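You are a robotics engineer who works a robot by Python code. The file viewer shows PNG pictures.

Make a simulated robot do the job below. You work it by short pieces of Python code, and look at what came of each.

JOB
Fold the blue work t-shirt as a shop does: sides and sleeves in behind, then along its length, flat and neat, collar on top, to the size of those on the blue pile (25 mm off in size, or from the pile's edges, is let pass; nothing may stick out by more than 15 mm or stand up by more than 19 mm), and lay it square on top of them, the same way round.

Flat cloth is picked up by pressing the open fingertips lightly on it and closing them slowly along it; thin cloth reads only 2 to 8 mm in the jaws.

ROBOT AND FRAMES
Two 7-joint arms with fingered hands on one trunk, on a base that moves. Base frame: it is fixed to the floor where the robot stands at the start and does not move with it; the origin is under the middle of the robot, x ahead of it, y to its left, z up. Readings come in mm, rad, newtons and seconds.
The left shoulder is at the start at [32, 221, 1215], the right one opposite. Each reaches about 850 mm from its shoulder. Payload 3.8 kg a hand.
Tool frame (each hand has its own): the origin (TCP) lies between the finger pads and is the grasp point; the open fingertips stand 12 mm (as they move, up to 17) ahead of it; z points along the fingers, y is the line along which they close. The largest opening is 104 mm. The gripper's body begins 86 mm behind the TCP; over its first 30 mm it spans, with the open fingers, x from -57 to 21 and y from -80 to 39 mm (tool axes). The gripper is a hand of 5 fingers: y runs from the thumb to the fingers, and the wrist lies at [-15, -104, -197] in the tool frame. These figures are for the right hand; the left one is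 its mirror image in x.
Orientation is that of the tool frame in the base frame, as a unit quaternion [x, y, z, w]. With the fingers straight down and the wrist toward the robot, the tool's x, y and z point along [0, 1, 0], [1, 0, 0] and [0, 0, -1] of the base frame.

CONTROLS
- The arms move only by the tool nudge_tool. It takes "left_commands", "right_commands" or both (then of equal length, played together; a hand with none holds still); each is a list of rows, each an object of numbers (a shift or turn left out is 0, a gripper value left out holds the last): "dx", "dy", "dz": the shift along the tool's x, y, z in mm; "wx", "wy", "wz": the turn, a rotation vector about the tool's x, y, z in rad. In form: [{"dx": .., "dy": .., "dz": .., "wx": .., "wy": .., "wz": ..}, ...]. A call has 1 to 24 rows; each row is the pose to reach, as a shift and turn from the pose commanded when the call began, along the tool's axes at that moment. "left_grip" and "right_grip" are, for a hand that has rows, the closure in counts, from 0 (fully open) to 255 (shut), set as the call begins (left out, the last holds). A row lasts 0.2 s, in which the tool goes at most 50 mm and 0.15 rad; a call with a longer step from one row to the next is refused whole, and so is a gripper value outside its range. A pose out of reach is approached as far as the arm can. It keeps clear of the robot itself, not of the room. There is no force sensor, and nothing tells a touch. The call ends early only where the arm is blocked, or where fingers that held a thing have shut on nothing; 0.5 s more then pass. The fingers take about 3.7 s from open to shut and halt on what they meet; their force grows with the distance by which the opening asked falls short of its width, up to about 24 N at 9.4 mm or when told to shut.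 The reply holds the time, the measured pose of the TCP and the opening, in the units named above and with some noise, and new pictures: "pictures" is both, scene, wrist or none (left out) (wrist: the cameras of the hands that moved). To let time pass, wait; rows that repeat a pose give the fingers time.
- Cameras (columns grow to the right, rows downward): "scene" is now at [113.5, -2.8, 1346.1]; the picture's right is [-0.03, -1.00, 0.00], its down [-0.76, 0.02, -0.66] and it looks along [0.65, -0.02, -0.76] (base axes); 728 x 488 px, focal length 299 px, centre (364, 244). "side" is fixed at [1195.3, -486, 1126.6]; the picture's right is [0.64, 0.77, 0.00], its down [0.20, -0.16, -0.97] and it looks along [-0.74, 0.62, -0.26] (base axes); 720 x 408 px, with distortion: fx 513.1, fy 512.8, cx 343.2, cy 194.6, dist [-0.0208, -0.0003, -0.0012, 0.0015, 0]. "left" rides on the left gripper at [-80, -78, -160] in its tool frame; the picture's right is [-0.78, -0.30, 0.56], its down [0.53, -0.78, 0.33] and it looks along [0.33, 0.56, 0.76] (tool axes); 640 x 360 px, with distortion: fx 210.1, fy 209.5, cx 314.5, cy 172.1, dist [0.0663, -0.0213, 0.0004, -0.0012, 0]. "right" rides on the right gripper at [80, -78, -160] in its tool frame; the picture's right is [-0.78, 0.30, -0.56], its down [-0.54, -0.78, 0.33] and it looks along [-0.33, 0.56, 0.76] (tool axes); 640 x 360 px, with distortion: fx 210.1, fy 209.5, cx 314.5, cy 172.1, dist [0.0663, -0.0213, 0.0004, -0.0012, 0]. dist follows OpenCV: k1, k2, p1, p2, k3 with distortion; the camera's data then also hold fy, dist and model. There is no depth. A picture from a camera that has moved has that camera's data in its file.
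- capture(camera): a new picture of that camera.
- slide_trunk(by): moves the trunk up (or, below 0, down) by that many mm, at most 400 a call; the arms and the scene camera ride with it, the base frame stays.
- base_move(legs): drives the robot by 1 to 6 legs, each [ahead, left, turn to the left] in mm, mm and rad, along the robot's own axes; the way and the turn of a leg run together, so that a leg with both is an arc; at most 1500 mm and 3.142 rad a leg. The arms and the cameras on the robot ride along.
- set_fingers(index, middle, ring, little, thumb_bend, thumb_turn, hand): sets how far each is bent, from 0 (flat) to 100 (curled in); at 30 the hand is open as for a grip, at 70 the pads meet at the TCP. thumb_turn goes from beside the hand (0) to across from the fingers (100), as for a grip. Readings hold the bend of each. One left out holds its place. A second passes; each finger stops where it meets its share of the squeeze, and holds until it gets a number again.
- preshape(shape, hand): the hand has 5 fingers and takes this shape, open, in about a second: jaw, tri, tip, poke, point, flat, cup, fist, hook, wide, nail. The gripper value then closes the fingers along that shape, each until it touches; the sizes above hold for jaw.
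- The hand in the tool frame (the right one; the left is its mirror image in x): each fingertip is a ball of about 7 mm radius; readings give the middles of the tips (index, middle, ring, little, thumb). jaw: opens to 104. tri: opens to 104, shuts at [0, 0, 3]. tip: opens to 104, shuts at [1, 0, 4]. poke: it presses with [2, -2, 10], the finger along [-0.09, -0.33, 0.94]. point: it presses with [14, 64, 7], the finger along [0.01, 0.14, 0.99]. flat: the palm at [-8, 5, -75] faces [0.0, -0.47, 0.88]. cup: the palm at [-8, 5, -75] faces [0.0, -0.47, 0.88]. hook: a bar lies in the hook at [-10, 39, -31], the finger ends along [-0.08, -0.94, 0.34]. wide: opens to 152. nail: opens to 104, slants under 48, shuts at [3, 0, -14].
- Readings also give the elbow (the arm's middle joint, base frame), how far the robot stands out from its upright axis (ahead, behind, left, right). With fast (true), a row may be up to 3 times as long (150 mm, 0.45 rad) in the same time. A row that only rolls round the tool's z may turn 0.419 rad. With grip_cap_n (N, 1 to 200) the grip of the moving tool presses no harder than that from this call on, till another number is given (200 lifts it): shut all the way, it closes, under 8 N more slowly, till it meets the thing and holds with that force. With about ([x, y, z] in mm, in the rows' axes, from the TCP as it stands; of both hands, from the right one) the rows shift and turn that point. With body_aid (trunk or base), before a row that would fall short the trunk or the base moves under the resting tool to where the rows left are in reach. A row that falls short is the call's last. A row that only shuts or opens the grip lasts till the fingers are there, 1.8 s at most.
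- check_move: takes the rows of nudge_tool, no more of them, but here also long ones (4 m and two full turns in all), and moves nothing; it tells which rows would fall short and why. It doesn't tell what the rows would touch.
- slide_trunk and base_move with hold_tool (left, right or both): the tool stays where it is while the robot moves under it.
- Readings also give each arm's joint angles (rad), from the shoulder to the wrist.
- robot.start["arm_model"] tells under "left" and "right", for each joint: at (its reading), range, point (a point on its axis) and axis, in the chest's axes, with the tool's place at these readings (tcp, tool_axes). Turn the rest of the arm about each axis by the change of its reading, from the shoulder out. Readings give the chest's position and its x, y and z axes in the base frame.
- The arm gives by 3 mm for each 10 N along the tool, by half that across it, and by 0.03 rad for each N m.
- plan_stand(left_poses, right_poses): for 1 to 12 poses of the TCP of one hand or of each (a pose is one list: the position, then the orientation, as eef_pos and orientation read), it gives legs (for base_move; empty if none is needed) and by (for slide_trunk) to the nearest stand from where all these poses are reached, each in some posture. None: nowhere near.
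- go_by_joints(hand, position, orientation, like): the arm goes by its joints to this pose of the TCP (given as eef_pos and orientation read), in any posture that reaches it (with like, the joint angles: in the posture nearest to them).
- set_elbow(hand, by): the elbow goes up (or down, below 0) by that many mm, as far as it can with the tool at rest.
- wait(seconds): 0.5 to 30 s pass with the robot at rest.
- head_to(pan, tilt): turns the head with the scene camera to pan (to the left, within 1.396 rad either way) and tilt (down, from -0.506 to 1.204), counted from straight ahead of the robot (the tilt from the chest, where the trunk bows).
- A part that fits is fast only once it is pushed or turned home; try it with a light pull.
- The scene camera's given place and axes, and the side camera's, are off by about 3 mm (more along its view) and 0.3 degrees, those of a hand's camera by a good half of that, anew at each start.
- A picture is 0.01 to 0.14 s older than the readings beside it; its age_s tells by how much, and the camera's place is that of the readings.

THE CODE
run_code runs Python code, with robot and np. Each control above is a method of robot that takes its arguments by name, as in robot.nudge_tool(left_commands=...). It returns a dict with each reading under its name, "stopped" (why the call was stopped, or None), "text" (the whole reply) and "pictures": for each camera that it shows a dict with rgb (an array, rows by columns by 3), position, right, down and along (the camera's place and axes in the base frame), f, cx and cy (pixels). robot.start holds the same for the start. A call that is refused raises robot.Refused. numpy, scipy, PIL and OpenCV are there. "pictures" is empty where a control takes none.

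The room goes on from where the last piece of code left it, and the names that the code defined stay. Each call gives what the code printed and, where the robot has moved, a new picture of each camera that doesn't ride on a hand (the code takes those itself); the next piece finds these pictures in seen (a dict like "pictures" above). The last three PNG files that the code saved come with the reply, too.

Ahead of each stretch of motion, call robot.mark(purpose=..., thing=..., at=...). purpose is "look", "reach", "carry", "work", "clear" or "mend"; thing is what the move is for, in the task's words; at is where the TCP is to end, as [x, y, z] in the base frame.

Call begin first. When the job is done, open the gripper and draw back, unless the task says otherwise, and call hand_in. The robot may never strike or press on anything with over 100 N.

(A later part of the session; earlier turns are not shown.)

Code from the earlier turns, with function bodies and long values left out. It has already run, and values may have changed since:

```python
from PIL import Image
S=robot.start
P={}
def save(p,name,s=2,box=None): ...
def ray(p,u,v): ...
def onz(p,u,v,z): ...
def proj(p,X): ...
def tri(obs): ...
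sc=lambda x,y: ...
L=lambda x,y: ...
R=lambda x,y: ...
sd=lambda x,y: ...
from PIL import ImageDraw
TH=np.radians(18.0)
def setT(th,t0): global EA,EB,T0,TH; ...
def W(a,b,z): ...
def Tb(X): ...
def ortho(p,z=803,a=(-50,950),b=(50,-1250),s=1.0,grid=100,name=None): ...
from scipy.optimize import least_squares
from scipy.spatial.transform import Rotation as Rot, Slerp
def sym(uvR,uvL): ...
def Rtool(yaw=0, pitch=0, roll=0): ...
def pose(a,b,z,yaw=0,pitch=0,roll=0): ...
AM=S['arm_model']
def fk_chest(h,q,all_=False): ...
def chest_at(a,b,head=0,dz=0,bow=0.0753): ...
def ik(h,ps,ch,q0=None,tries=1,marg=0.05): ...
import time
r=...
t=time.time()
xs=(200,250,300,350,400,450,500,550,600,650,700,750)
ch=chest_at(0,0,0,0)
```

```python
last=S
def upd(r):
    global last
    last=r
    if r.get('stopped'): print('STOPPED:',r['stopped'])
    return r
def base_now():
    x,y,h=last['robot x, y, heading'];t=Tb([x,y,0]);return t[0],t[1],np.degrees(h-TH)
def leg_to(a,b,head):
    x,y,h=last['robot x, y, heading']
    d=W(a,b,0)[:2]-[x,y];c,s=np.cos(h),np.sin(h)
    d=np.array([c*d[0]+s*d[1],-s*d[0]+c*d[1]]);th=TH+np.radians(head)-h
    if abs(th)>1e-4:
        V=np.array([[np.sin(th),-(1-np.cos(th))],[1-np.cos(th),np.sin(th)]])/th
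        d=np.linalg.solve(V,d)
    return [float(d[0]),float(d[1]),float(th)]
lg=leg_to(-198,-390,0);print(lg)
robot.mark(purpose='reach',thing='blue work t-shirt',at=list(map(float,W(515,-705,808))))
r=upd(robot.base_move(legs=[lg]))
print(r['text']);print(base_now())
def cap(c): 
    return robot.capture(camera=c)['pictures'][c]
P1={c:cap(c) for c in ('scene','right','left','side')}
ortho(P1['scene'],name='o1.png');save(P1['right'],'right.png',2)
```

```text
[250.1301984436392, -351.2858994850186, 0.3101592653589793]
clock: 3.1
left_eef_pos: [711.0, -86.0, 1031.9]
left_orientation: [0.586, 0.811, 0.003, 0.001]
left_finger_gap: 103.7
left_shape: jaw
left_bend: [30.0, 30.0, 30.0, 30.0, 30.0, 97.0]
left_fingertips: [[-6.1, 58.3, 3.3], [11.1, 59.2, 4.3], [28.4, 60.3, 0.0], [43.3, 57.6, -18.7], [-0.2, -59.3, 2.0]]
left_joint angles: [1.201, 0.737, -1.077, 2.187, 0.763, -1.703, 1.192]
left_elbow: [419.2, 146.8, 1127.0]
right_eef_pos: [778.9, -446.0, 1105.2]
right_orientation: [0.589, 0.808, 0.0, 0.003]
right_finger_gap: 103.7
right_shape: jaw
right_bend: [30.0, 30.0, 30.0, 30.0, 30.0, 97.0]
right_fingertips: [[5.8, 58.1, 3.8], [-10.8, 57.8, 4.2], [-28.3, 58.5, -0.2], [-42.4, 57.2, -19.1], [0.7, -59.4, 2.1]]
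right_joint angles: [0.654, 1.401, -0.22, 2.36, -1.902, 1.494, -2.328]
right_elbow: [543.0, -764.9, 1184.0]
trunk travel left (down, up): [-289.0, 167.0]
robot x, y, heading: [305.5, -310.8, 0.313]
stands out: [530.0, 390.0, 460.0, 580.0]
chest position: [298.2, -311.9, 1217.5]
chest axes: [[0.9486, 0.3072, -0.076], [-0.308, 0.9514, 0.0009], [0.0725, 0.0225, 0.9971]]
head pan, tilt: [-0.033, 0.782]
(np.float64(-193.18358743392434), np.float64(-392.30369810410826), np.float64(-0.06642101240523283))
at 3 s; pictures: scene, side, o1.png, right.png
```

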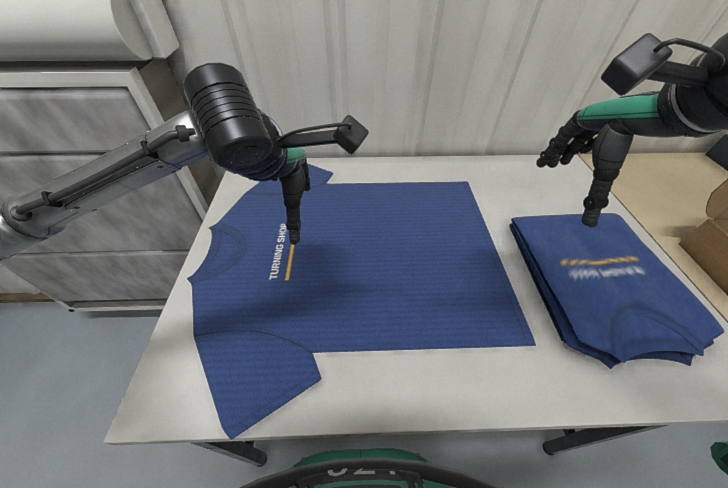

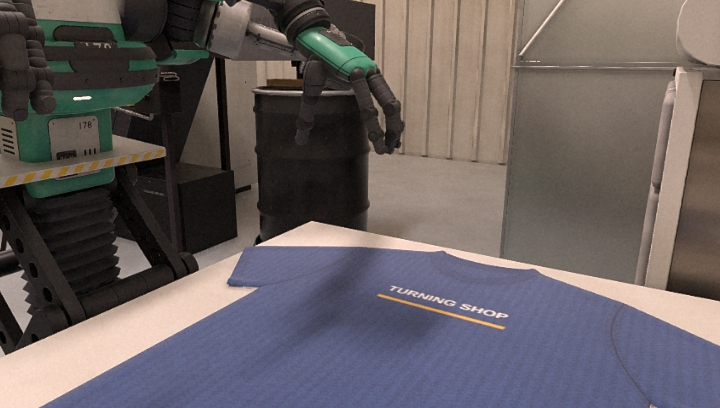

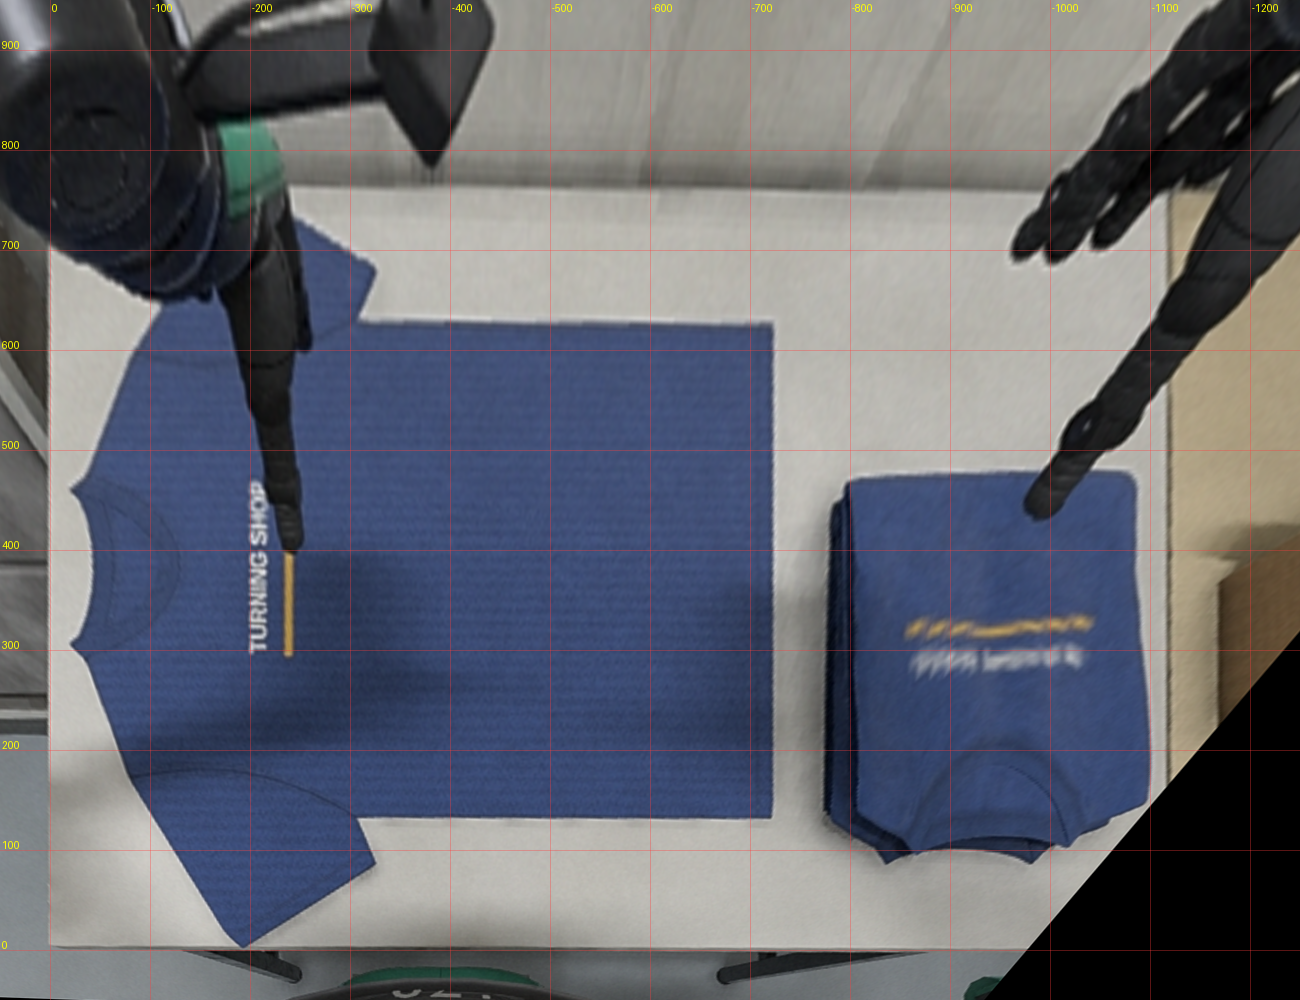

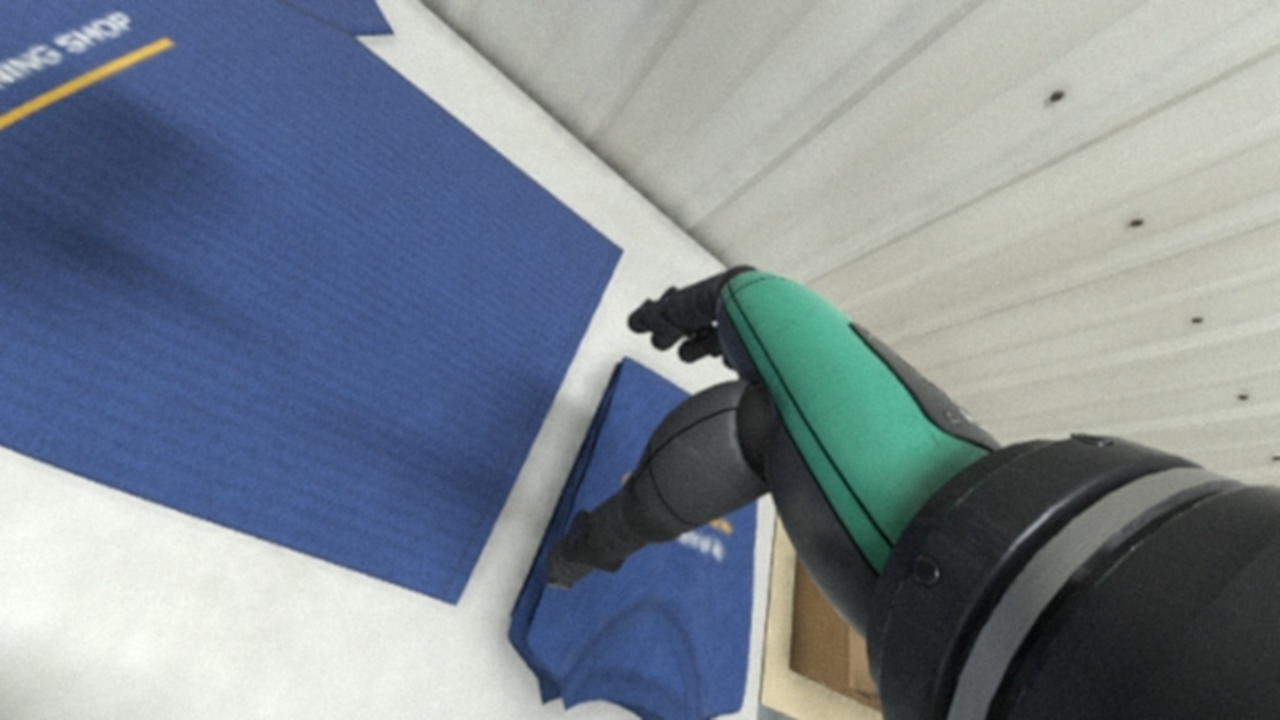

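```python
def avg(c,n=6):
    ps=[cap(c) for _ in range(n)]
    p=dict(ps[-1]);p['rgb']=np.mean([q['rgb'].astype(float) for q in ps],0).round().astype(np.uint8)
    for k in('position','right','down','along'):p[k]=np.mean([q[k] for q in ps],0)
    return p
P1={c:avg(c) for c in ('scene','right')}
def bright(im,g=0.65):
    a=np.array(im).astype(float)/255;return (255*a**g).astype(np.uint8)
save(bright(P1['scene']['rgb']),'a.png',5,(490,195,728,385))
save(bright(P['scene']['rgb']),'b.png',7,(485,110,660,215))
save(bright(P1['right']['rgb']),'c.png',5,(230,165,410,360))
```

```text
at 3 s; pictures: a.png, b.png, c.png
```

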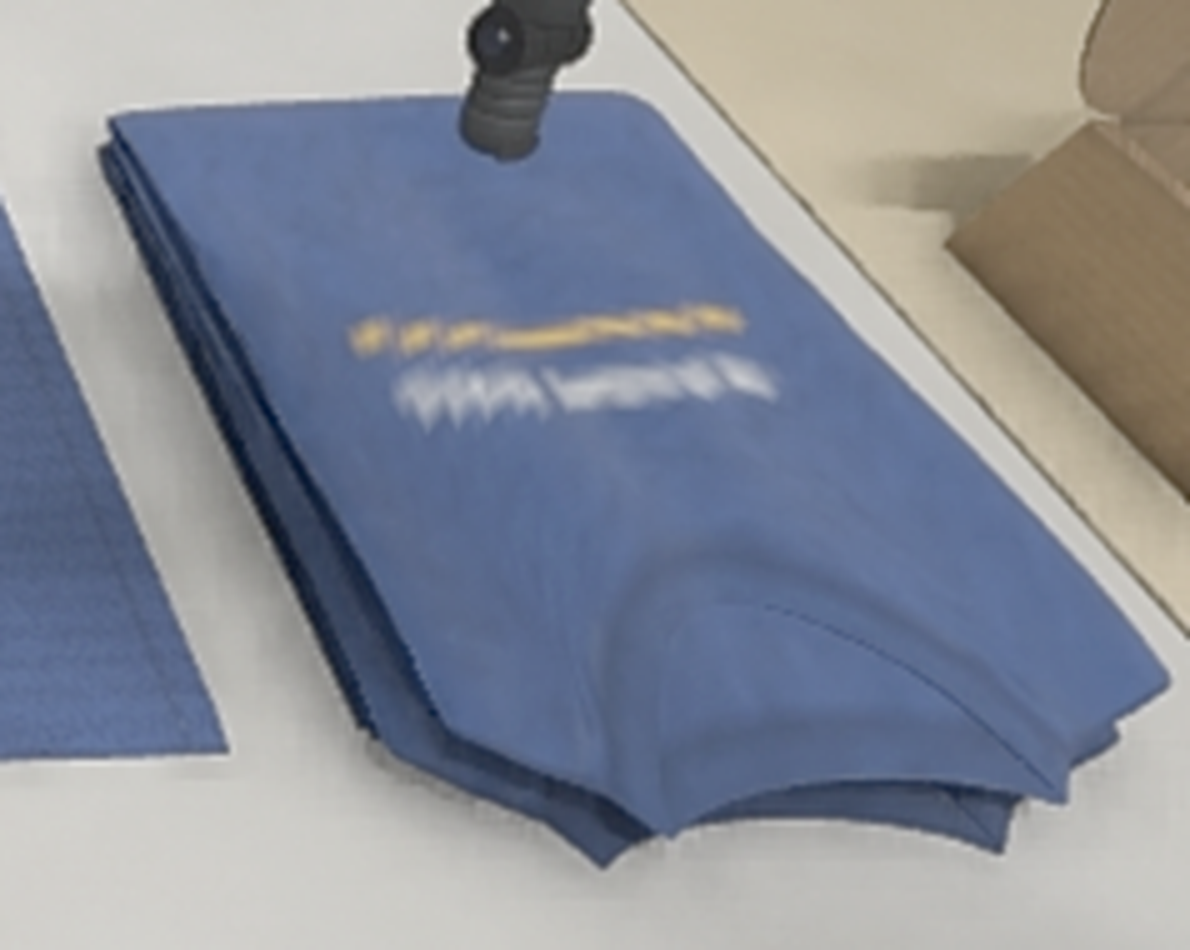

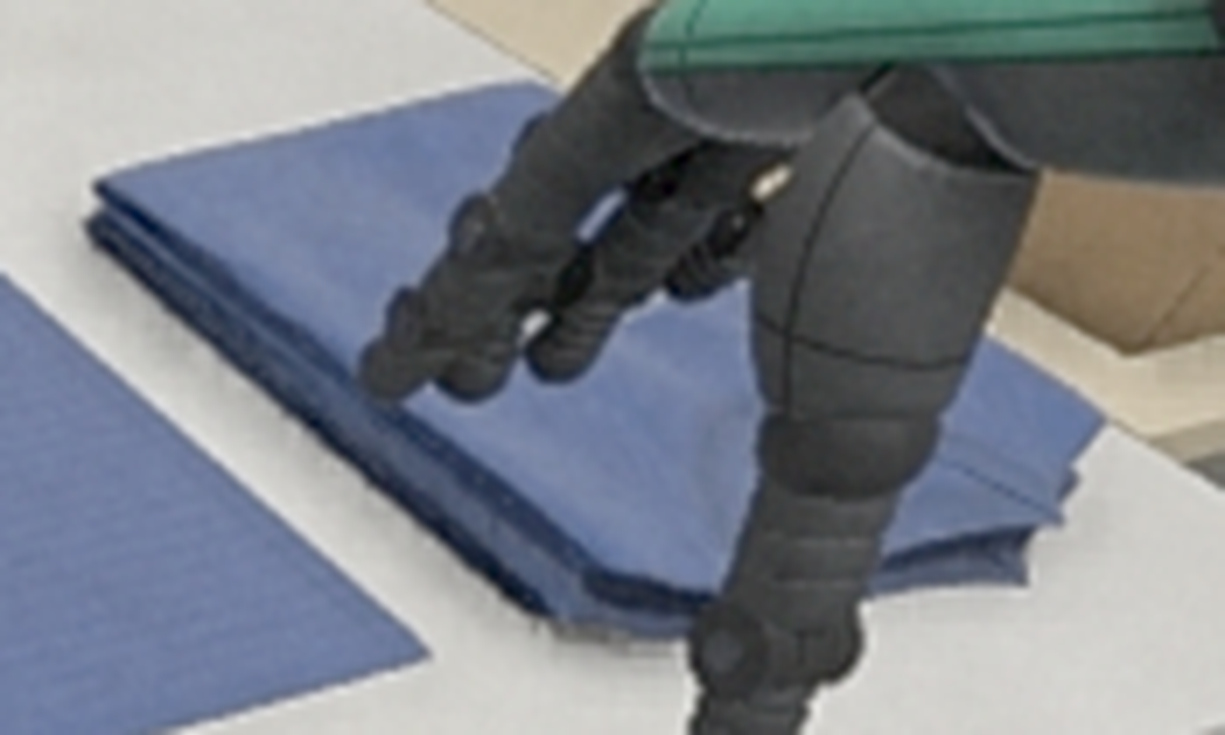

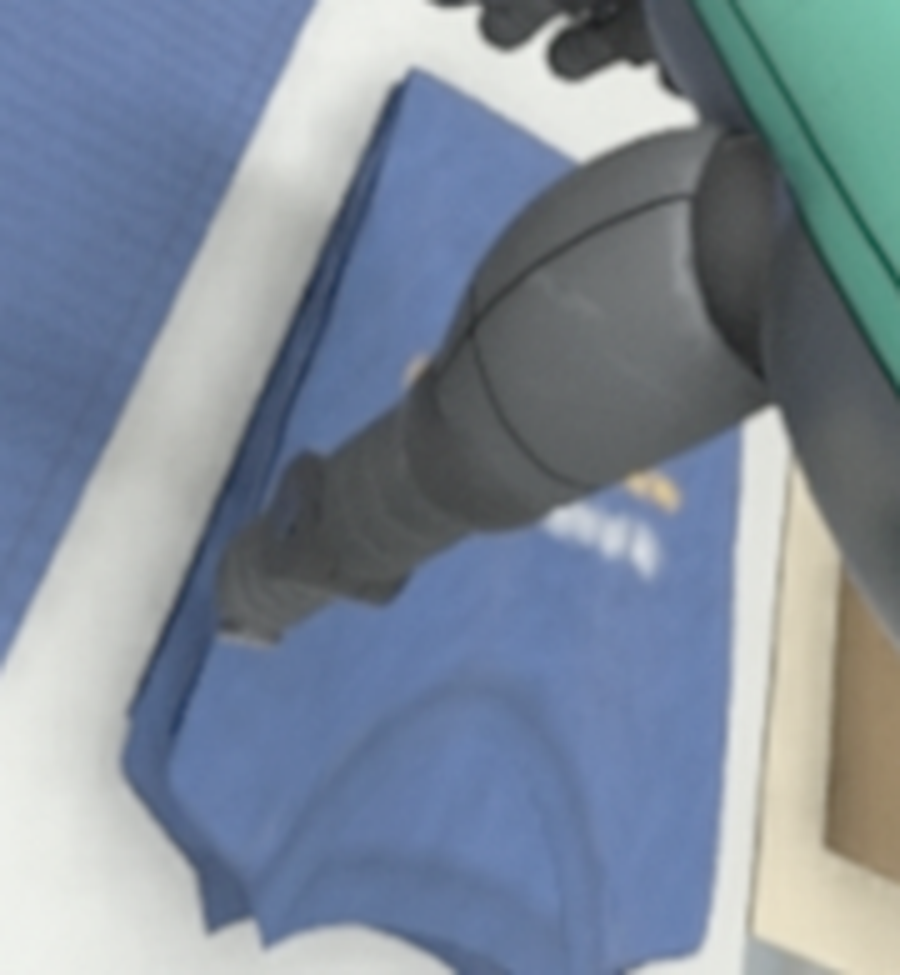

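```python
A_=lambda x,y:(P1['scene'],490+(x+.5)/5-.5,195+(y+.5)/5-.5)
B_=lambda x,y:(P['scene'],485+(x+.5)/7-.5,110+(y+.5)/7-.5)
C_=lambda x,y:(P1['right'],230+(x+.5)/5-.5,165+(y+.5)/5-.5)
pts={'top far left':[A_(110,118),B_(95,182),C_(414,68)],
'top near left':[A_(448,728),B_(585,568),C_(170,770)],
'top neck left':[A_(670,838),C_(266,947)],
'top neck right':[A_(1066,802),B_(1063,522)],
'top near right':[A_(1171,682),B_(1106,418),C_(700,950)],
'top far right':[A_(642,98),B_(540,84)],
'low neck left':[A_(605,868),C_(210,932)],
'low neck right':[A_(1003,853),B_(1026,583)],
'low far left':[A_(98,152),B_(85,225)],
'low near left':[A_(392,752),C_(122,765)]}
for k,o in pts.items():
    X,e=tri(o);print(k,Tb(X).round(1),e)
ortho(P1['scene'],z=830,a=(40,520),b=(-730,-1130),s=2.4,grid=50,name='o1.png')
ortho(P1['scene'],z=803,a=(-20,780),b=(20,-780),s=1.4,grid=50,name='o2.png')
```

```text
top far left [ 440.4 -781.1  828.6] [array([1. , 0.2]), array([-0. ,  0.1]), array([-0.4, -0.8])]
top near left [ 127.7 -784.9  831.4] [array([-0.9, -0.4]), array([2.9, 0.2]), array([-0.9, -3.3])]
top neck left [  87.1 -848.6  826.7] [array([1.7, 0.3]), array([-0.8, -1.1])]
top neck right [  97.4 -999.   820.2] [array([-0.1, -0. ]), array([ 0., -0.])]
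top near right [  131.1 -1052.7   836.9] [array([1.3, 0.8]), array([ 1. , -0.5]), array([-1.3, -1.9])]
top far right [  439.3 -1044.4   834.4] [array([0.4, 0.4]), array([-0.3, -0.2])]
low neck left [  84.  -836.2  807. ] [array([1.4, 0.3]), array([-0.6, -1. ])]
low neck right [  87.  -984.5  800.7] [array([-0.2, -0.1]), array([0.1, 0. ])]
low far left [ 433.7 -776.9  811.5] [array([0.1, 0.2]), array([-0.1, -0.1])]
low near left [ 121.9 -772.5  820.6] [array([1.9, 0.6]), array([-0.9, -1.5])]
at 3 s; pictures: o1.png, o2.png
```

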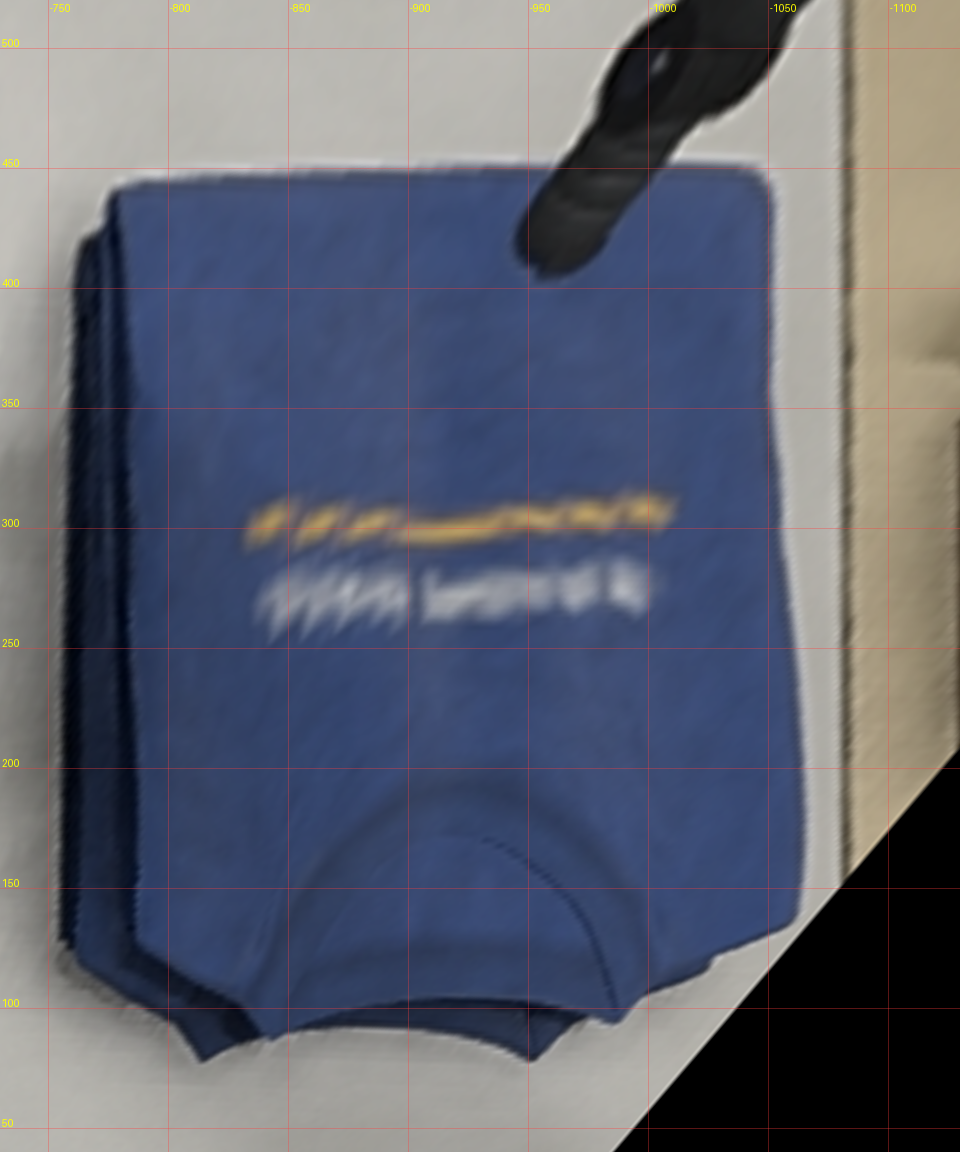

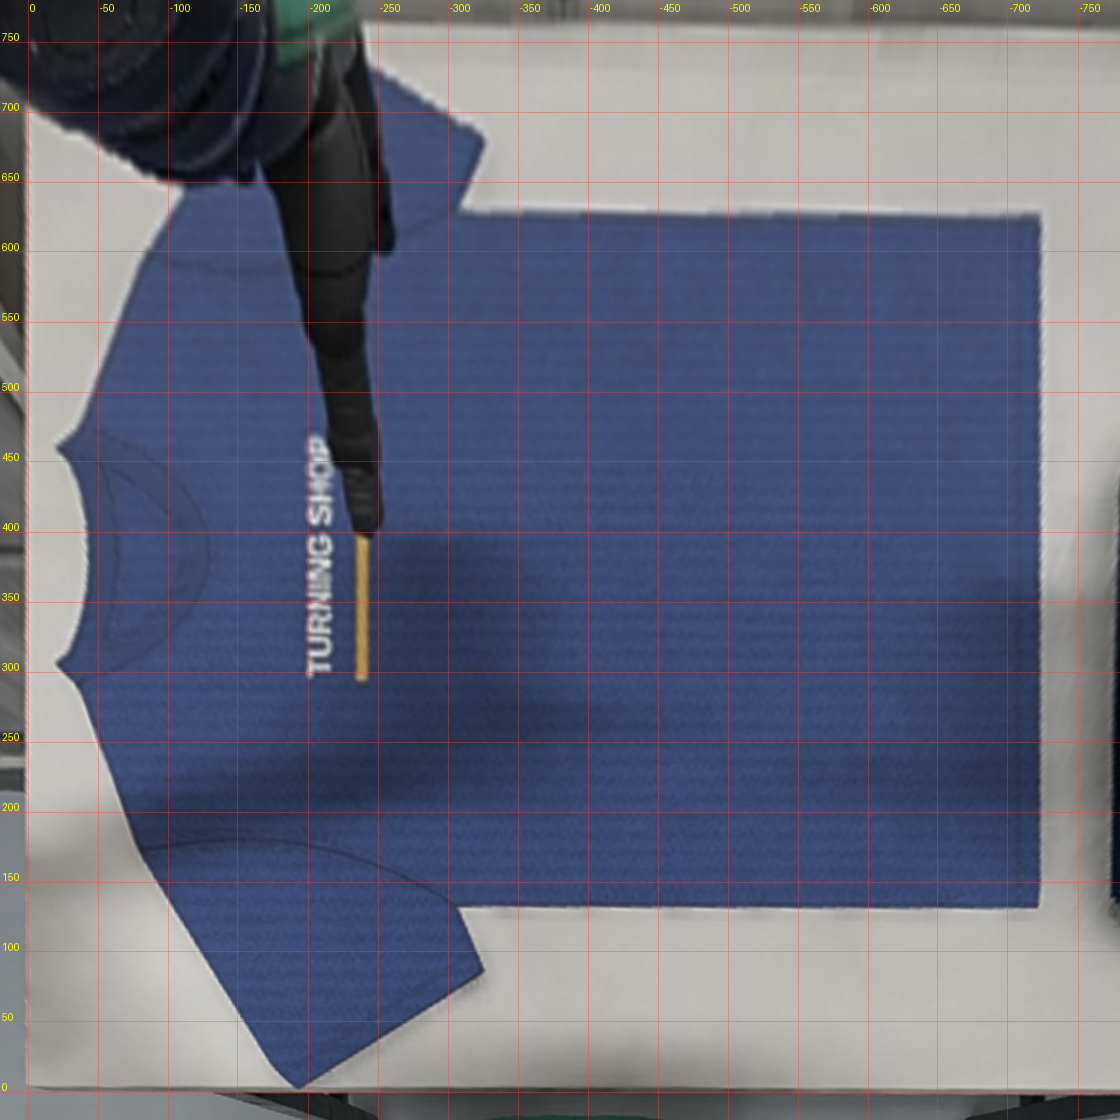

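```python
from scipy.interpolate import PchipInterpolator
CMD={}
def sync(hs=('left','right')):
    for h in hs: CMD[h]=list(last[h+'_eef_pos'])+list(last[h+'_orientation'])
sync()
def rows_for(h,poses,start=None):
    s=CMD[h] if start is None else start
    R0=Rot.from_quat(s[3:]);out=[]
    for p in poses:
        d=R0.inv().apply(np.array(p[:3])-np.array(s[:3]));w=(R0.inv()*Rot.from_quat(p[3:])).as_rotvec()
        out.append(dict(zip(('dx','dy','dz','wx','wy','wz'),[round(float(v),4) for v in np.r_[d,w]])))
    return out
def par(p):
    t=Tb(p[:3]);R0=Rot.from_matrix(np.array([[0,1,0],[1,0,0],[0,0,-1.]]).T)
    e=(Rot.from_quat(p[3:])*R0.inv()).as_euler('ZYX')
    return np.array([t[0],t[1],t[2],np.degrees(e[0]-TH),-np.degrees(e[1]),np.degrees(e[2])])
def full(w): return np.array(list(w)+[0]*(6-len(w)),float)
def plan(wps,step=40,rstep=0.12,n=None,ease=True,starts=None,lin=False):
    # wps: {hand:[waypoints (a,b,z,yaw,pitch,roll)]}, same count for each hand
    K={h:np.array([par(CMD[h]) if starts is None else full(starts[h])]+[full(w) for w in v]) for h,v in wps.items()}
    seg=np.max([np.maximum(np.linalg.norm(np.diff(k[:,:3],axis=0),axis=1)/step,np.radians(np.linalg.norm(np.diff(k[:,3:],axis=0),axis=1))/rstep) for k in K.values()],0)
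    seg=np.maximum(seg,1e-3);u=np.r_[0,np.cumsum(seg)]
    N=n or max(1,int(np.ceil(u[-1]+(2 if ease else 0))))
    while True:
        v=np.ones(N)
        if ease and N>=4: v[0]=v[-1]=0.35;v[1]=v[-2]=0.75
        s=np.cumsum(v)/v.sum()*u[-1]
        out={}
        for h,k in K.items():
            kk=np.stack([np.interp(s,u,k[:,j]) for j in range(6)],1) if lin else PchipInterpolator(u,k)(s)
            out[h]=[pose(*x) for x in kk]
        ok=True
        for h in out:
            pp=[pose(*K[h][0])]+out[h]
            for p,q in zip(pp[:-1],pp[1:]):
                if np.linalg.norm(np.array(p[:3])-q[:3])>49 or (Rot.from_quat(p[3:]).inv()*Rot.from_quat(q[3:])).magnitude()>0.146: ok=False
        if ok: return out
        N+=1
def state():
    for h in ('left','right'):
        m=par(list(last[h+'_eef_pos'])+list(last[h+'_orientation']))
        print(h,'meas',m.round(1),'cmd',par(CMD[h]).round(1),'gap',last[h+'_finger_gap'],'q',np.round(last[h+'_joint angles'],2),'elbow',Tb(last[h+'_elbow']).round(0))
    print('base',np.round(base_now(),1),'chest z',last['chest position'][2],'clock',last['clock'])
def run(pl,grip=None,**kw):
    N=len(next(iter(pl.values())));i=0
    nch=int(np.ceil(N/24));sz=int(np.ceil(N/nch))
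    while i<N:
        args=dict(kw)
        for h in pl:
            args[h+'_commands']=rows_for(h,pl[h][i:i+sz])
            if grip is not None and i==0:
                g=grip.get(h) if isinstance(grip,dict) else grip
                if g is not None: args[h+'_grip']=int(g)
        r=upd(robot.nudge_tool(**args))
        if r.get('stopped'):
            print(r['text']);sync(list(pl));return r
        for h in pl: CMD[h]=pl[h][min(i+sz,N)-1]
        i+=sz
    return r
def check(wps):
    r=robot.check_move(**{h+'_commands':rows_for(h,[pose(*full(w)) for w in v]) for h,v in wps.items()})
    print(r['text'])
def both(ws,bl,br): return {'left':[(w[0],bl)+tuple(w[1:]) for w in ws],'right':[(w[0],br)+tuple(w[1:]) for w in ws]}
state()
check(both([(480,900),(517,845),(517,808),(517,900,0,8),(530,1100,0,20),(550,1340,0,30),(450,1230,0,20),(280,1060,0,10)],-78,-700))
```

```text
left meas [ 2.6190e+02 -3.0380e+02  1.0319e+03  3.0000e-01  3.0000e-01  1.0000e-01] cmd [ 2.6190e+02 -3.0380e+02  1.0319e+03  3.0000e-01  3.0000e-01  1.0000e-01] gap 103.7 q [ 1.2   0.74 -1.08  2.19  0.76 -1.7   1.19] elbow [  56.    8. 1127.]
right meas [ 2.1530e+02 -6.6720e+02  1.1052e+03 -2.0000e-01  2.0000e-01 -3.0000e-01] cmd [ 2.1530e+02 -6.6720e+02  1.1052e+03 -2.0000e-01  2.0000e-01 -3.0000e-01] gap 103.7 q [ 0.65  1.4  -0.22  2.36 -1.9   1.49 -2.33] elbow [-108. -898. 1184.]
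base [-1.932e+02 -3.923e+02 -1.000e-01] chest z 1217.5 clock 3.1
right hand would fall short: row 3 (row 3: joint 7 at its end (1 is at the shoulder); short by 5.0 mm and 0.0 rad; another posture of the arm reaches the last pose; with body_aid the robot looks for a place from which the rows are in reach)
left fingertips at the last pose, as now bent (base frame): [[714.0, 147.0, 1068.0], [710.0, 163.0, 1067.0], [705.0, 180.0, 1071.0], [694.0, 192.0, 1089.0], [602.0, 117.0, 1048.0]]
right fingertips at the last pose, as now bent (base frame): [[903.0, -433.0, 1068.0], [909.0, -449.0, 1068.0], [914.0, -465.0, 1071.0], [913.0, -481.0, 1090.0], [795.0, -474.0, 1049.0]]
at 3 s; pictures: scene, side
```

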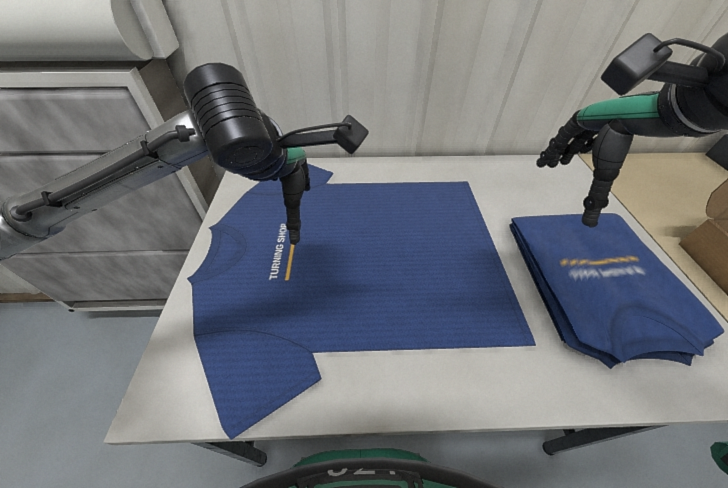

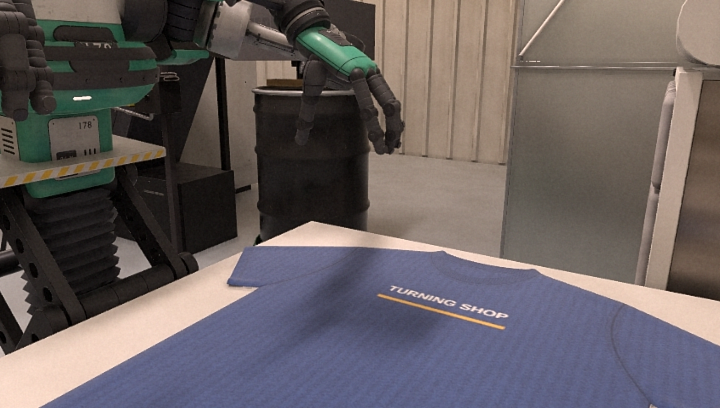

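```python
np.set_printoptions(suppress=True,linewidth=160)
print(fk_chest('right',AM['left']['at'])[0],AM['left']['tcp'])
def sim(h,ws,ch,q0,n=4):
    q=np.array(q0);prev=None
    for w in ws:
        w=full(w);emax=0
        for x in ([w] if prev is None else np.linspace(prev,w,n+1)[1:]):
            e,q=ik(h,pose(*x),ch,q0=q);emax=max(emax,e)
        prev=w;print('  ',w,round(emax,1),q.round(2))
    return q
ws=[(300,1050),(480,900),(517,808),(517,900,0,8),(530,1100,0,20),(550,1340,0,30),(450,1230,0,20),(280,1060,0,10)]
for dz in (0,-60):
  ch=chest_at(-193,-392,0,dz)
  for q0 in (AM['right']['at'],AM['left']['at']):
    print(dz,q0);sim('right',both(ws,-78,-700)['right'],ch,q0)
```

```text
[ 474.82428743  -87.03894974 -149.82298361] [474.8, 87.2, -149.7]
0 [0.65467, 1.4015, -0.21974, 2.36021, -1.90171, 1.494, -2.32792]
   [ 300. -700. 1050.    0.    0.    0.] 0.0 [ 0.73  1.2  -0.43  2.06 -2.11  1.4  -2.52]
   [ 480. -700.  900.    0.    0.    0.] 0.0 [ 0.99  0.62 -0.72  1.11 -2.39  1.05 -2.88]
   [ 517. -700.  808.    0.    0.    0.] 3.9 [ 1.34  0.44 -1.75  0.53 -1.57  0.53 -2.95]
   [ 517. -700.  900.    0.    8.    0.] 0.0 [ 1.54  0.7  -1.84  1.01 -1.89  0.52 -2.55]
   [ 530. -700. 1100.    0.   20.    0.] 0.0 [ 1.83  0.86 -1.76  1.26 -1.98  0.68 -2.48]
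   [ 550. -700. 1340.    0.   30.    0.] 0.0 [ 2.1   0.65 -1.6   0.9  -1.77  0.86 -2.81]
   [ 450. -700. 1230.    0.   20.    0.] 0.0 [ 2.09  1.04 -1.68  1.55 -1.88  0.99 -2.52]
   [ 280. -700. 1060.    0.   10.    0.] 0.0 [ 1.96  1.55 -1.82  2.26 -2.11  1.02 -2.28]
0 [1.20131, 0.73705, -1.07634, 2.18655, 0.76219, -1.70292, 1.19241]
   [ 300. -700. 1050.    0.    0.    0.] 0.0 [ 0.87  1.28 -0.61  2.06  1.09 -1.33  0.66]
   [ 480. -700.  900.    0.    0.    0.] 0.0 [ 1.04  0.66 -0.84  1.11  0.83 -1.01  0.31]
   [ 517. -700.  808.    0.    0.    0.] 0.0 [ 1.14  0.34 -0.84  0.43  0.9  -0.7  -0.01]
   [ 517. -700.  900.    0.    8.    0.] 0.0 [ 1.05  0.6  -0.82  1.01  0.76 -0.84  0.29]
   [ 530. -700. 1100.    0.   20.    0.] 0.0 [ 1.22  0.71 -0.74  1.26  0.75 -1.01  0.35]
   [ 550. -700. 1340.    0.   30.    0.] 0.0 [ 1.71  0.49 -0.66  0.9   0.73 -1.14  0.14]
   [ 450. -700. 1230.    0.   20.    0.] 0.0 [ 1.33  0.82 -0.6   1.55  0.83 -1.37  0.39]
   [ 280. -700. 1060.    0.   10.    0.] 0.0 [ 0.75  1.54 -0.6   2.26  1.02 -1.04  0.84]
-60 [0.65467, 1.4015, -0.21974, 2.36021, -1.90171, 1.494, -2.32792]
   [ 300. -700. 1050.    0.    0.    0.] 0.0 [ 0.9   1.13 -0.42  2.02 -2.05  1.57 -2.56]
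   [ 480. -700.  900.    0.    0.    0.] 0.0 [ 1.06  0.65 -0.7   1.18 -2.36  1.18 -2.87]
   [ 517. -700.  808.    0.    0.    0.] 0.0 [ 1.21  0.51 -1.06  0.73 -2.14  0.82 -2.95]
   [ 517. -700.  900.    0.    8.    0.] 0.0 [ 1.22  0.7  -1.04  1.09 -2.23  0.89 -2.77]
   [ 530. -700. 1100.    0.   20.    0.] 0.0 [ 1.46  0.75 -0.95  1.22 -2.24  1.04 -2.76]
   [ 550. -700. 1340.    0.   30.    0.] 3.9 [ 2.22  0.5  -1.71  0.64 -1.57  0.89 -2.95]
   [ 450. -700. 1230.    0.   20.    0.] 0.0 [ 2.29  0.95 -1.83  1.42 -1.72  1.01 -2.6 ]
   [ 280. -700. 1060.    0.   10.    0.] 0.0 [ 2.27  1.52 -1.94  2.22 -1.94  1.14 -2.35]
-60 [1.20131, 0.73705, -1.07634, 2.18655, 0.76219, -1.70292, 1.19241]
   [ 300. -700. 1050.    0.    0.    0.] 0.0 [ 0.92  1.15 -0.45  2.02  1.11 -1.56  0.59]
   [ 480. -700.  900.    0.    0.    0.] 0.0 [ 1.07  0.65 -0.72  1.18  0.8  -1.17  0.28]
   [ 517. -700.  808.    0.    0.    0.] 0.0 [ 1.11  0.45 -0.76  0.73  0.79 -0.9   0.11]
   [ 517. -700.  900.    0.    8.    0.] 0.0 [ 1.08  0.61 -0.72  1.09  0.74 -0.99  0.26]
   [ 530. -700. 1100.    0.   20.    0.] 0.0 [ 1.31  0.64 -0.65  1.22  0.74 -1.14  0.27]
   [ 550. -700. 1340.    0.   30.    0.] 0.0 [ 1.92  0.34 -0.58  0.57  0.67 -1.14 -0.  ]
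   [ 450. -700. 1230.    0.   20.    0.] 0.0 [ 1.48  0.71 -0.56  1.42  0.81 -1.49  0.31]
   [ 280. -700. 1060.    0.   10.    0.] 0.0 [ 0.82  1.46 -0.44  2.22  1.15 -1.23  0.74]
at 3 s; pictures: none, as the robot has not moved
```

```python
ch=chest_at(-193,-392,0,0)
tp=pose(420,-700,985)
e,q=ik('right',tp,ch,q0=[1.0,0.85,-0.8,1.6,0.85,-1.2,0.45]);print(e,q)
robot.mark(purpose='reach',thing='blue work t-shirt, far fold line at shoulder and hem',at=list(map(float,W(515,-700,815))))
r=upd(robot.go_by_joints(hand='right',position=tp[:3],orientation=tp[3:],like=list(map(float,q))))
sync(['right']);state()
if not r.get('stopped'):
    pl=plan({'left':[(440,-130,930),(518,-79,850)],'right':[(485,-700,915),(515,-700,850)]},step=40)
    print(len(pl['left']))
    r=run(pl,grip=130);state()
    print(r['left_fingertips'],r['right_fingertips'])
    PL=avg('left',3);PR=avg('right',3)
    save(PL,'left.png',2);save(PR,'right.png',2)
```

```text
5.5850845805299214e-05 [ 1.01178103  0.88830686 -0.77010611  1.53574816  0.89092546 -1.23168523  0.45186434]
left meas [ 261.1 -303.  1032.3    0.3    0.3    0.1] cmd [ 261.9 -303.8 1031.9    0.3    0.3    0.1] gap 103.7 q [ 1.2   0.74 -1.08  2.19  0.76 -1.7   1.19] elbow [  56.    8. 1127.]
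right meas [ 420.2 -699.7  984.6   -0.    -0.2    0.1] cmd [ 420.2 -699.7  984.6   -0.    -0.2    0.1] gap 103.7 q [ 1.    0.87 -0.74  1.52  0.88 -1.24  0.43] elbow [  13. -821. 1109.]
base [-193.2 -392.2   -0.1] chest z 1217.3 clock 7.4
12
left meas [517.2 -78.1 850.4  -0.   -0.2   0. ] cmd [518. -79. 850.   0.  -0.   0.] gap 50.7 q [ 1.19  0.47 -1.02  0.64  1.   -0.79  0.13] elbow [  89.  -59. 1108.]
right meas [ 515.  -700.9  850.7   -0.     0.1    0.2] cmd [ 515. -700.  850.    0.   -0.    0.] gap 50.3 q [ 1.11  0.44 -0.8   0.68  0.83 -0.84  0.1 ] elbow [  84. -717. 1094.]
base [-193.2 -392.2   -0.1] chest z 1217.6 clock 10.3
[[-5.7, 31.5, 4.0], [10.8, 32.1, 4.3], [27.2, 33.6, -0.1], [41.4, 36.0, -12.2], [0.1, -33.6, 3.4]] [[5.9, 33.2, 4.2], [-12.0, 31.8, 3.4], [-27.2, 34.0, 0.6], [-42.3, 34.5, -12.5], [-0.6, -33.3, 2.8]]
at 10 s; pictures: scene, side, left.png, right.png
```

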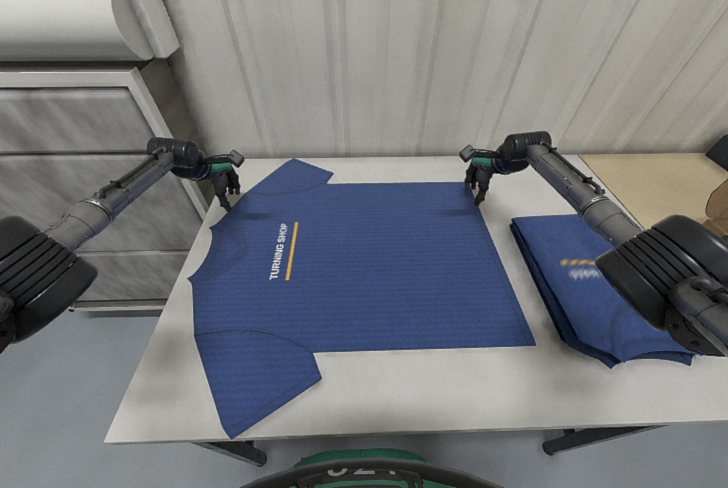

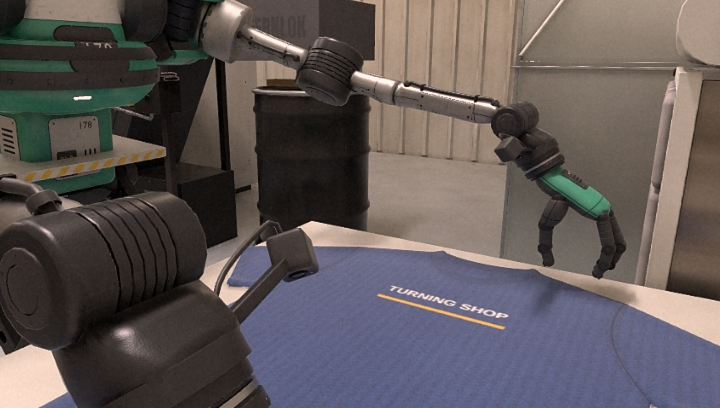

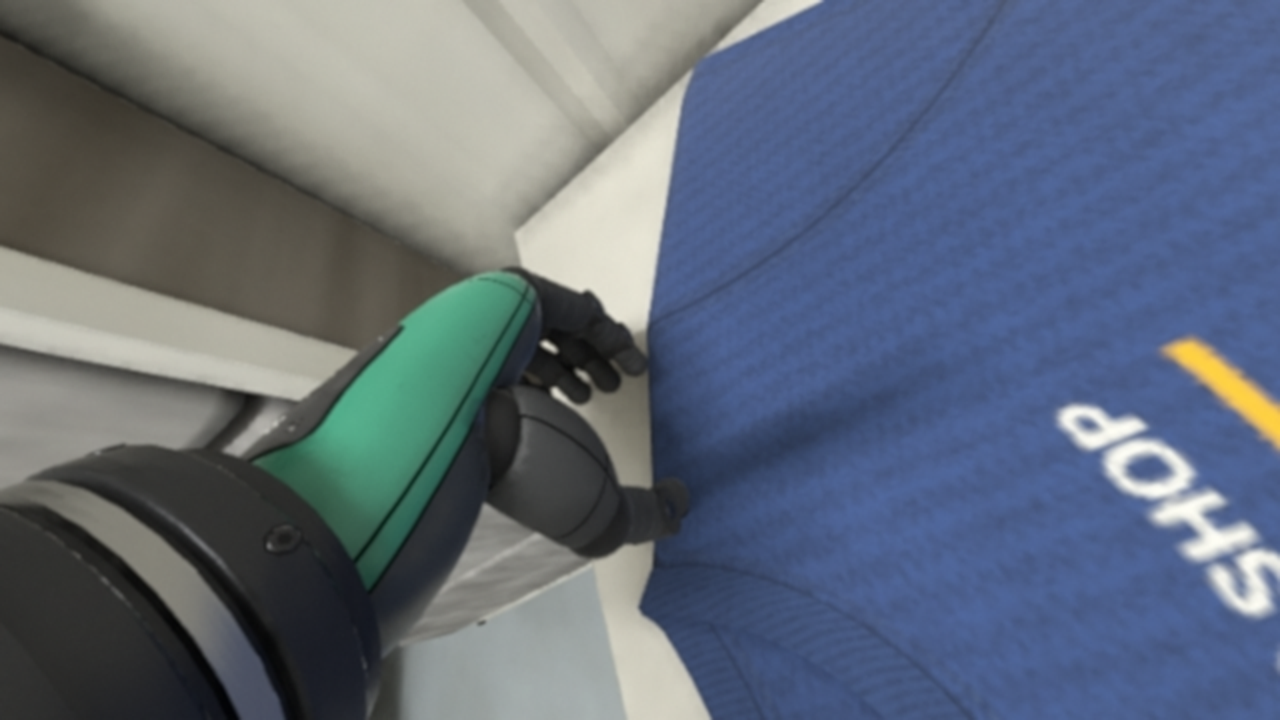

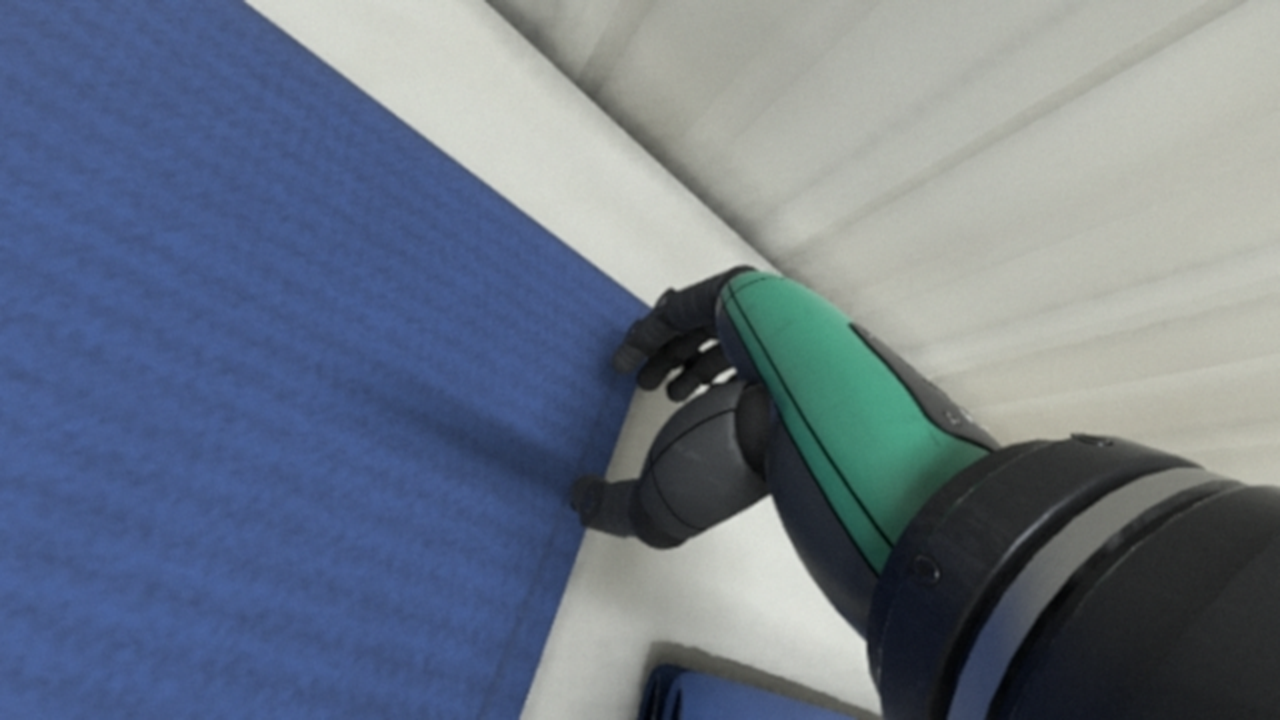

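```python
def tips(h):
    R=Rot.from_quat(last[h+'_orientation']);return np.array([Tb(np.array(last[h+'_eef_pos'])+R.apply(t)) for t in last[h+'_fingertips']])
def omark(p,z,a,b,s,pts,name,grid=50):
    im=ortho(p,z=z,a=a,b=b,s=s,grid=grid);im=Image.fromarray(bright(im,0.8));d=ImageDraw.Draw(im)
    for t in pts:
        x,y=(b[0]-t[1])*s,(a[1]-t[0])*s;d.ellipse([x-7*s,y-7*s,x+7*s,y+7*s],outline=(0,255,0))
    im.save(name)
omark(PL,803,(350,790),(20,-360),2.2,tips('left'),'a.png')
omark(PR,803,(350,790),(-450,-830),2.2,tips('right'),'b.png')
print(tri([(PL,1178/2,344/2),(P1['scene'],296,222.5),sd(505,328)]))
```

```text
(array([886.69413773,  33.87305128, 806.64976309]), [array([-4. ,  3.8]), array([ 1.4, -0.1]), array([ 0.6, -1.4])])
at 10 s; pictures: a.png, b.png
```

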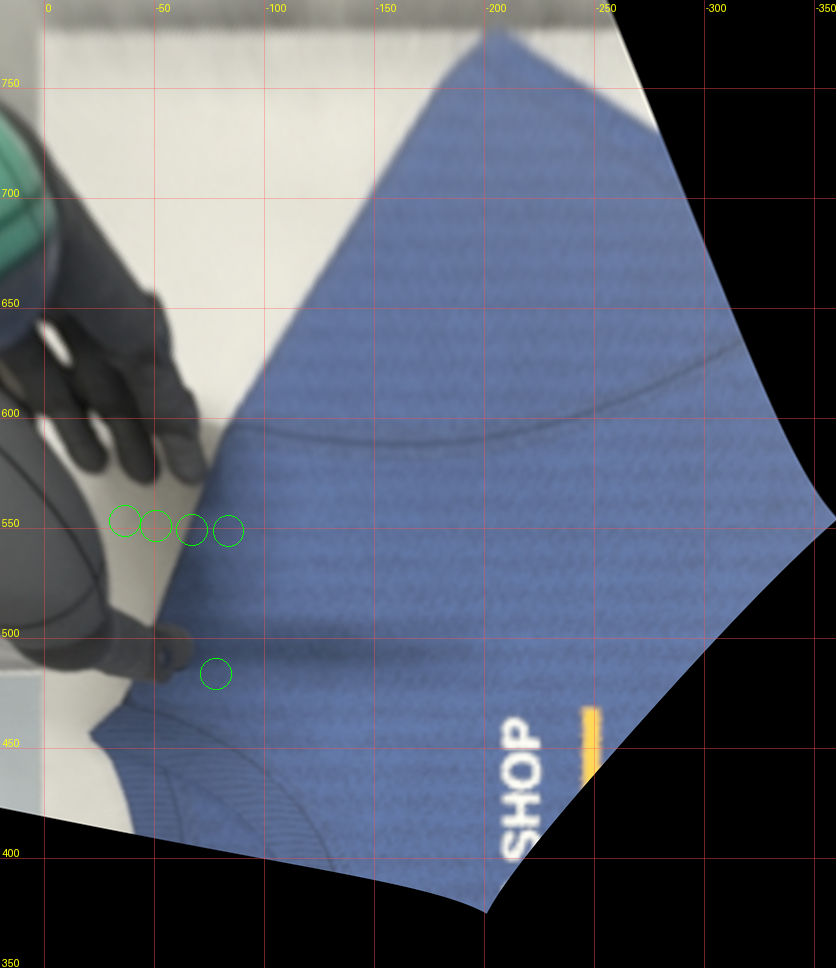

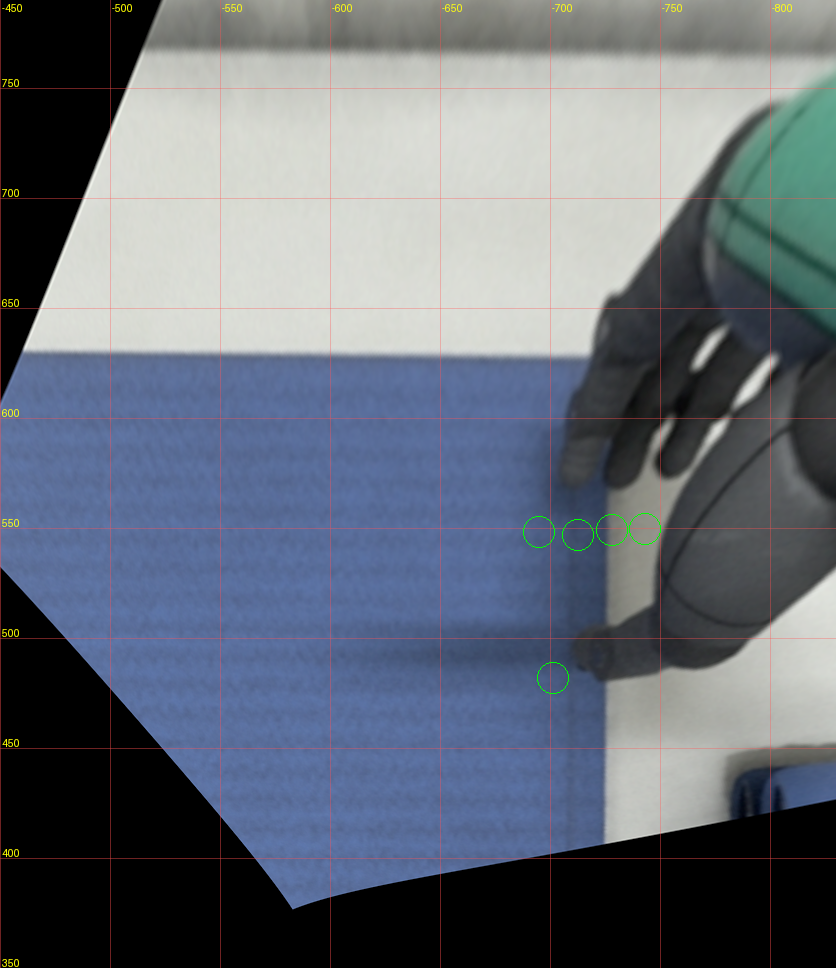

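```python
pl=plan({'left':[(518,-83,826),(518,-83,816)],'right':[(516,-699,826),(516,-699,814)]},step=9)
r=run(pl);state();print(r['left_fingertips'],r['right_fingertips']);print(r['left_bend'],r['right_bend'])
def wr(n=2,s=3):
    global PL,PR
    PL=avg('left',n);PR=avg('right',n)
    a=Image.fromarray(bright(PL['rgb'],.7)).crop((220,100,460,340)).resize((240*s,240*s),Image.LANCZOS)
    b=Image.fromarray(bright(PR['rgb'],.7)).crop((170,100,410,340)).resize((240*s,240*s),Image.LANCZOS)
    im=Image.new('RGB',(480*s,240*s));im.paste(a,(0,0));im.paste(b,(240*s,0));im.save('wr.png')
wr()
def poses_avg(n=6):
    rs=[robot.capture(camera='side') for _ in range(n)]
    if 'left_eef_pos' in rs[0]:
        for h in('left','right'):print(h,Tb(np.mean([r[h+'_eef_pos'] for r in rs],0)).round(1))
    else: print(rs[0].keys())
poses_avg()
```

```text
left meas [518.2 -83.2 821.2  -0.    0.5  -0.1] cmd [518. -83. 816.   0.  -0.   0.] gap 51.1 q [ 1.18  0.38 -1.    0.48  1.02 -0.7   0.05] elbow [  95.  -82. 1102.]
right meas [ 516.2 -699.6  817.1   -0.     0.3    0.1] cmd [ 516. -699.  814.    0.   -0.    0.] gap 50.3 q [ 1.13  0.35 -0.78  0.48  0.85 -0.73 -0.  ] elbow [  93. -692. 1094.]
base [-193.2 -392.2   -0.1] chest z 1217.7 clock 12.1
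[[-5.7, 31.5, 4.0], [10.8, 32.1, 4.3], [27.2, 33.6, -0.1], [41.4, 36.0, -12.2], [0.1, -33.6, 3.4]] [[5.9, 33.2, 4.2], [-12.0, 31.8, 3.4], [-27.2, 34.0, 0.6], [-42.3, 34.5, -12.5], [-0.6, -33.3, 2.8]]
[51.0, 51.0, 50.0, 50.0, 50.0, 100.0] [50.0, 51.0, 50.0, 50.0, 50.0, 100.0]
dict_keys(['stopped', 'text', 'taken', 'pictures'])
at 12 s; pictures: scene, side, wr.png
```

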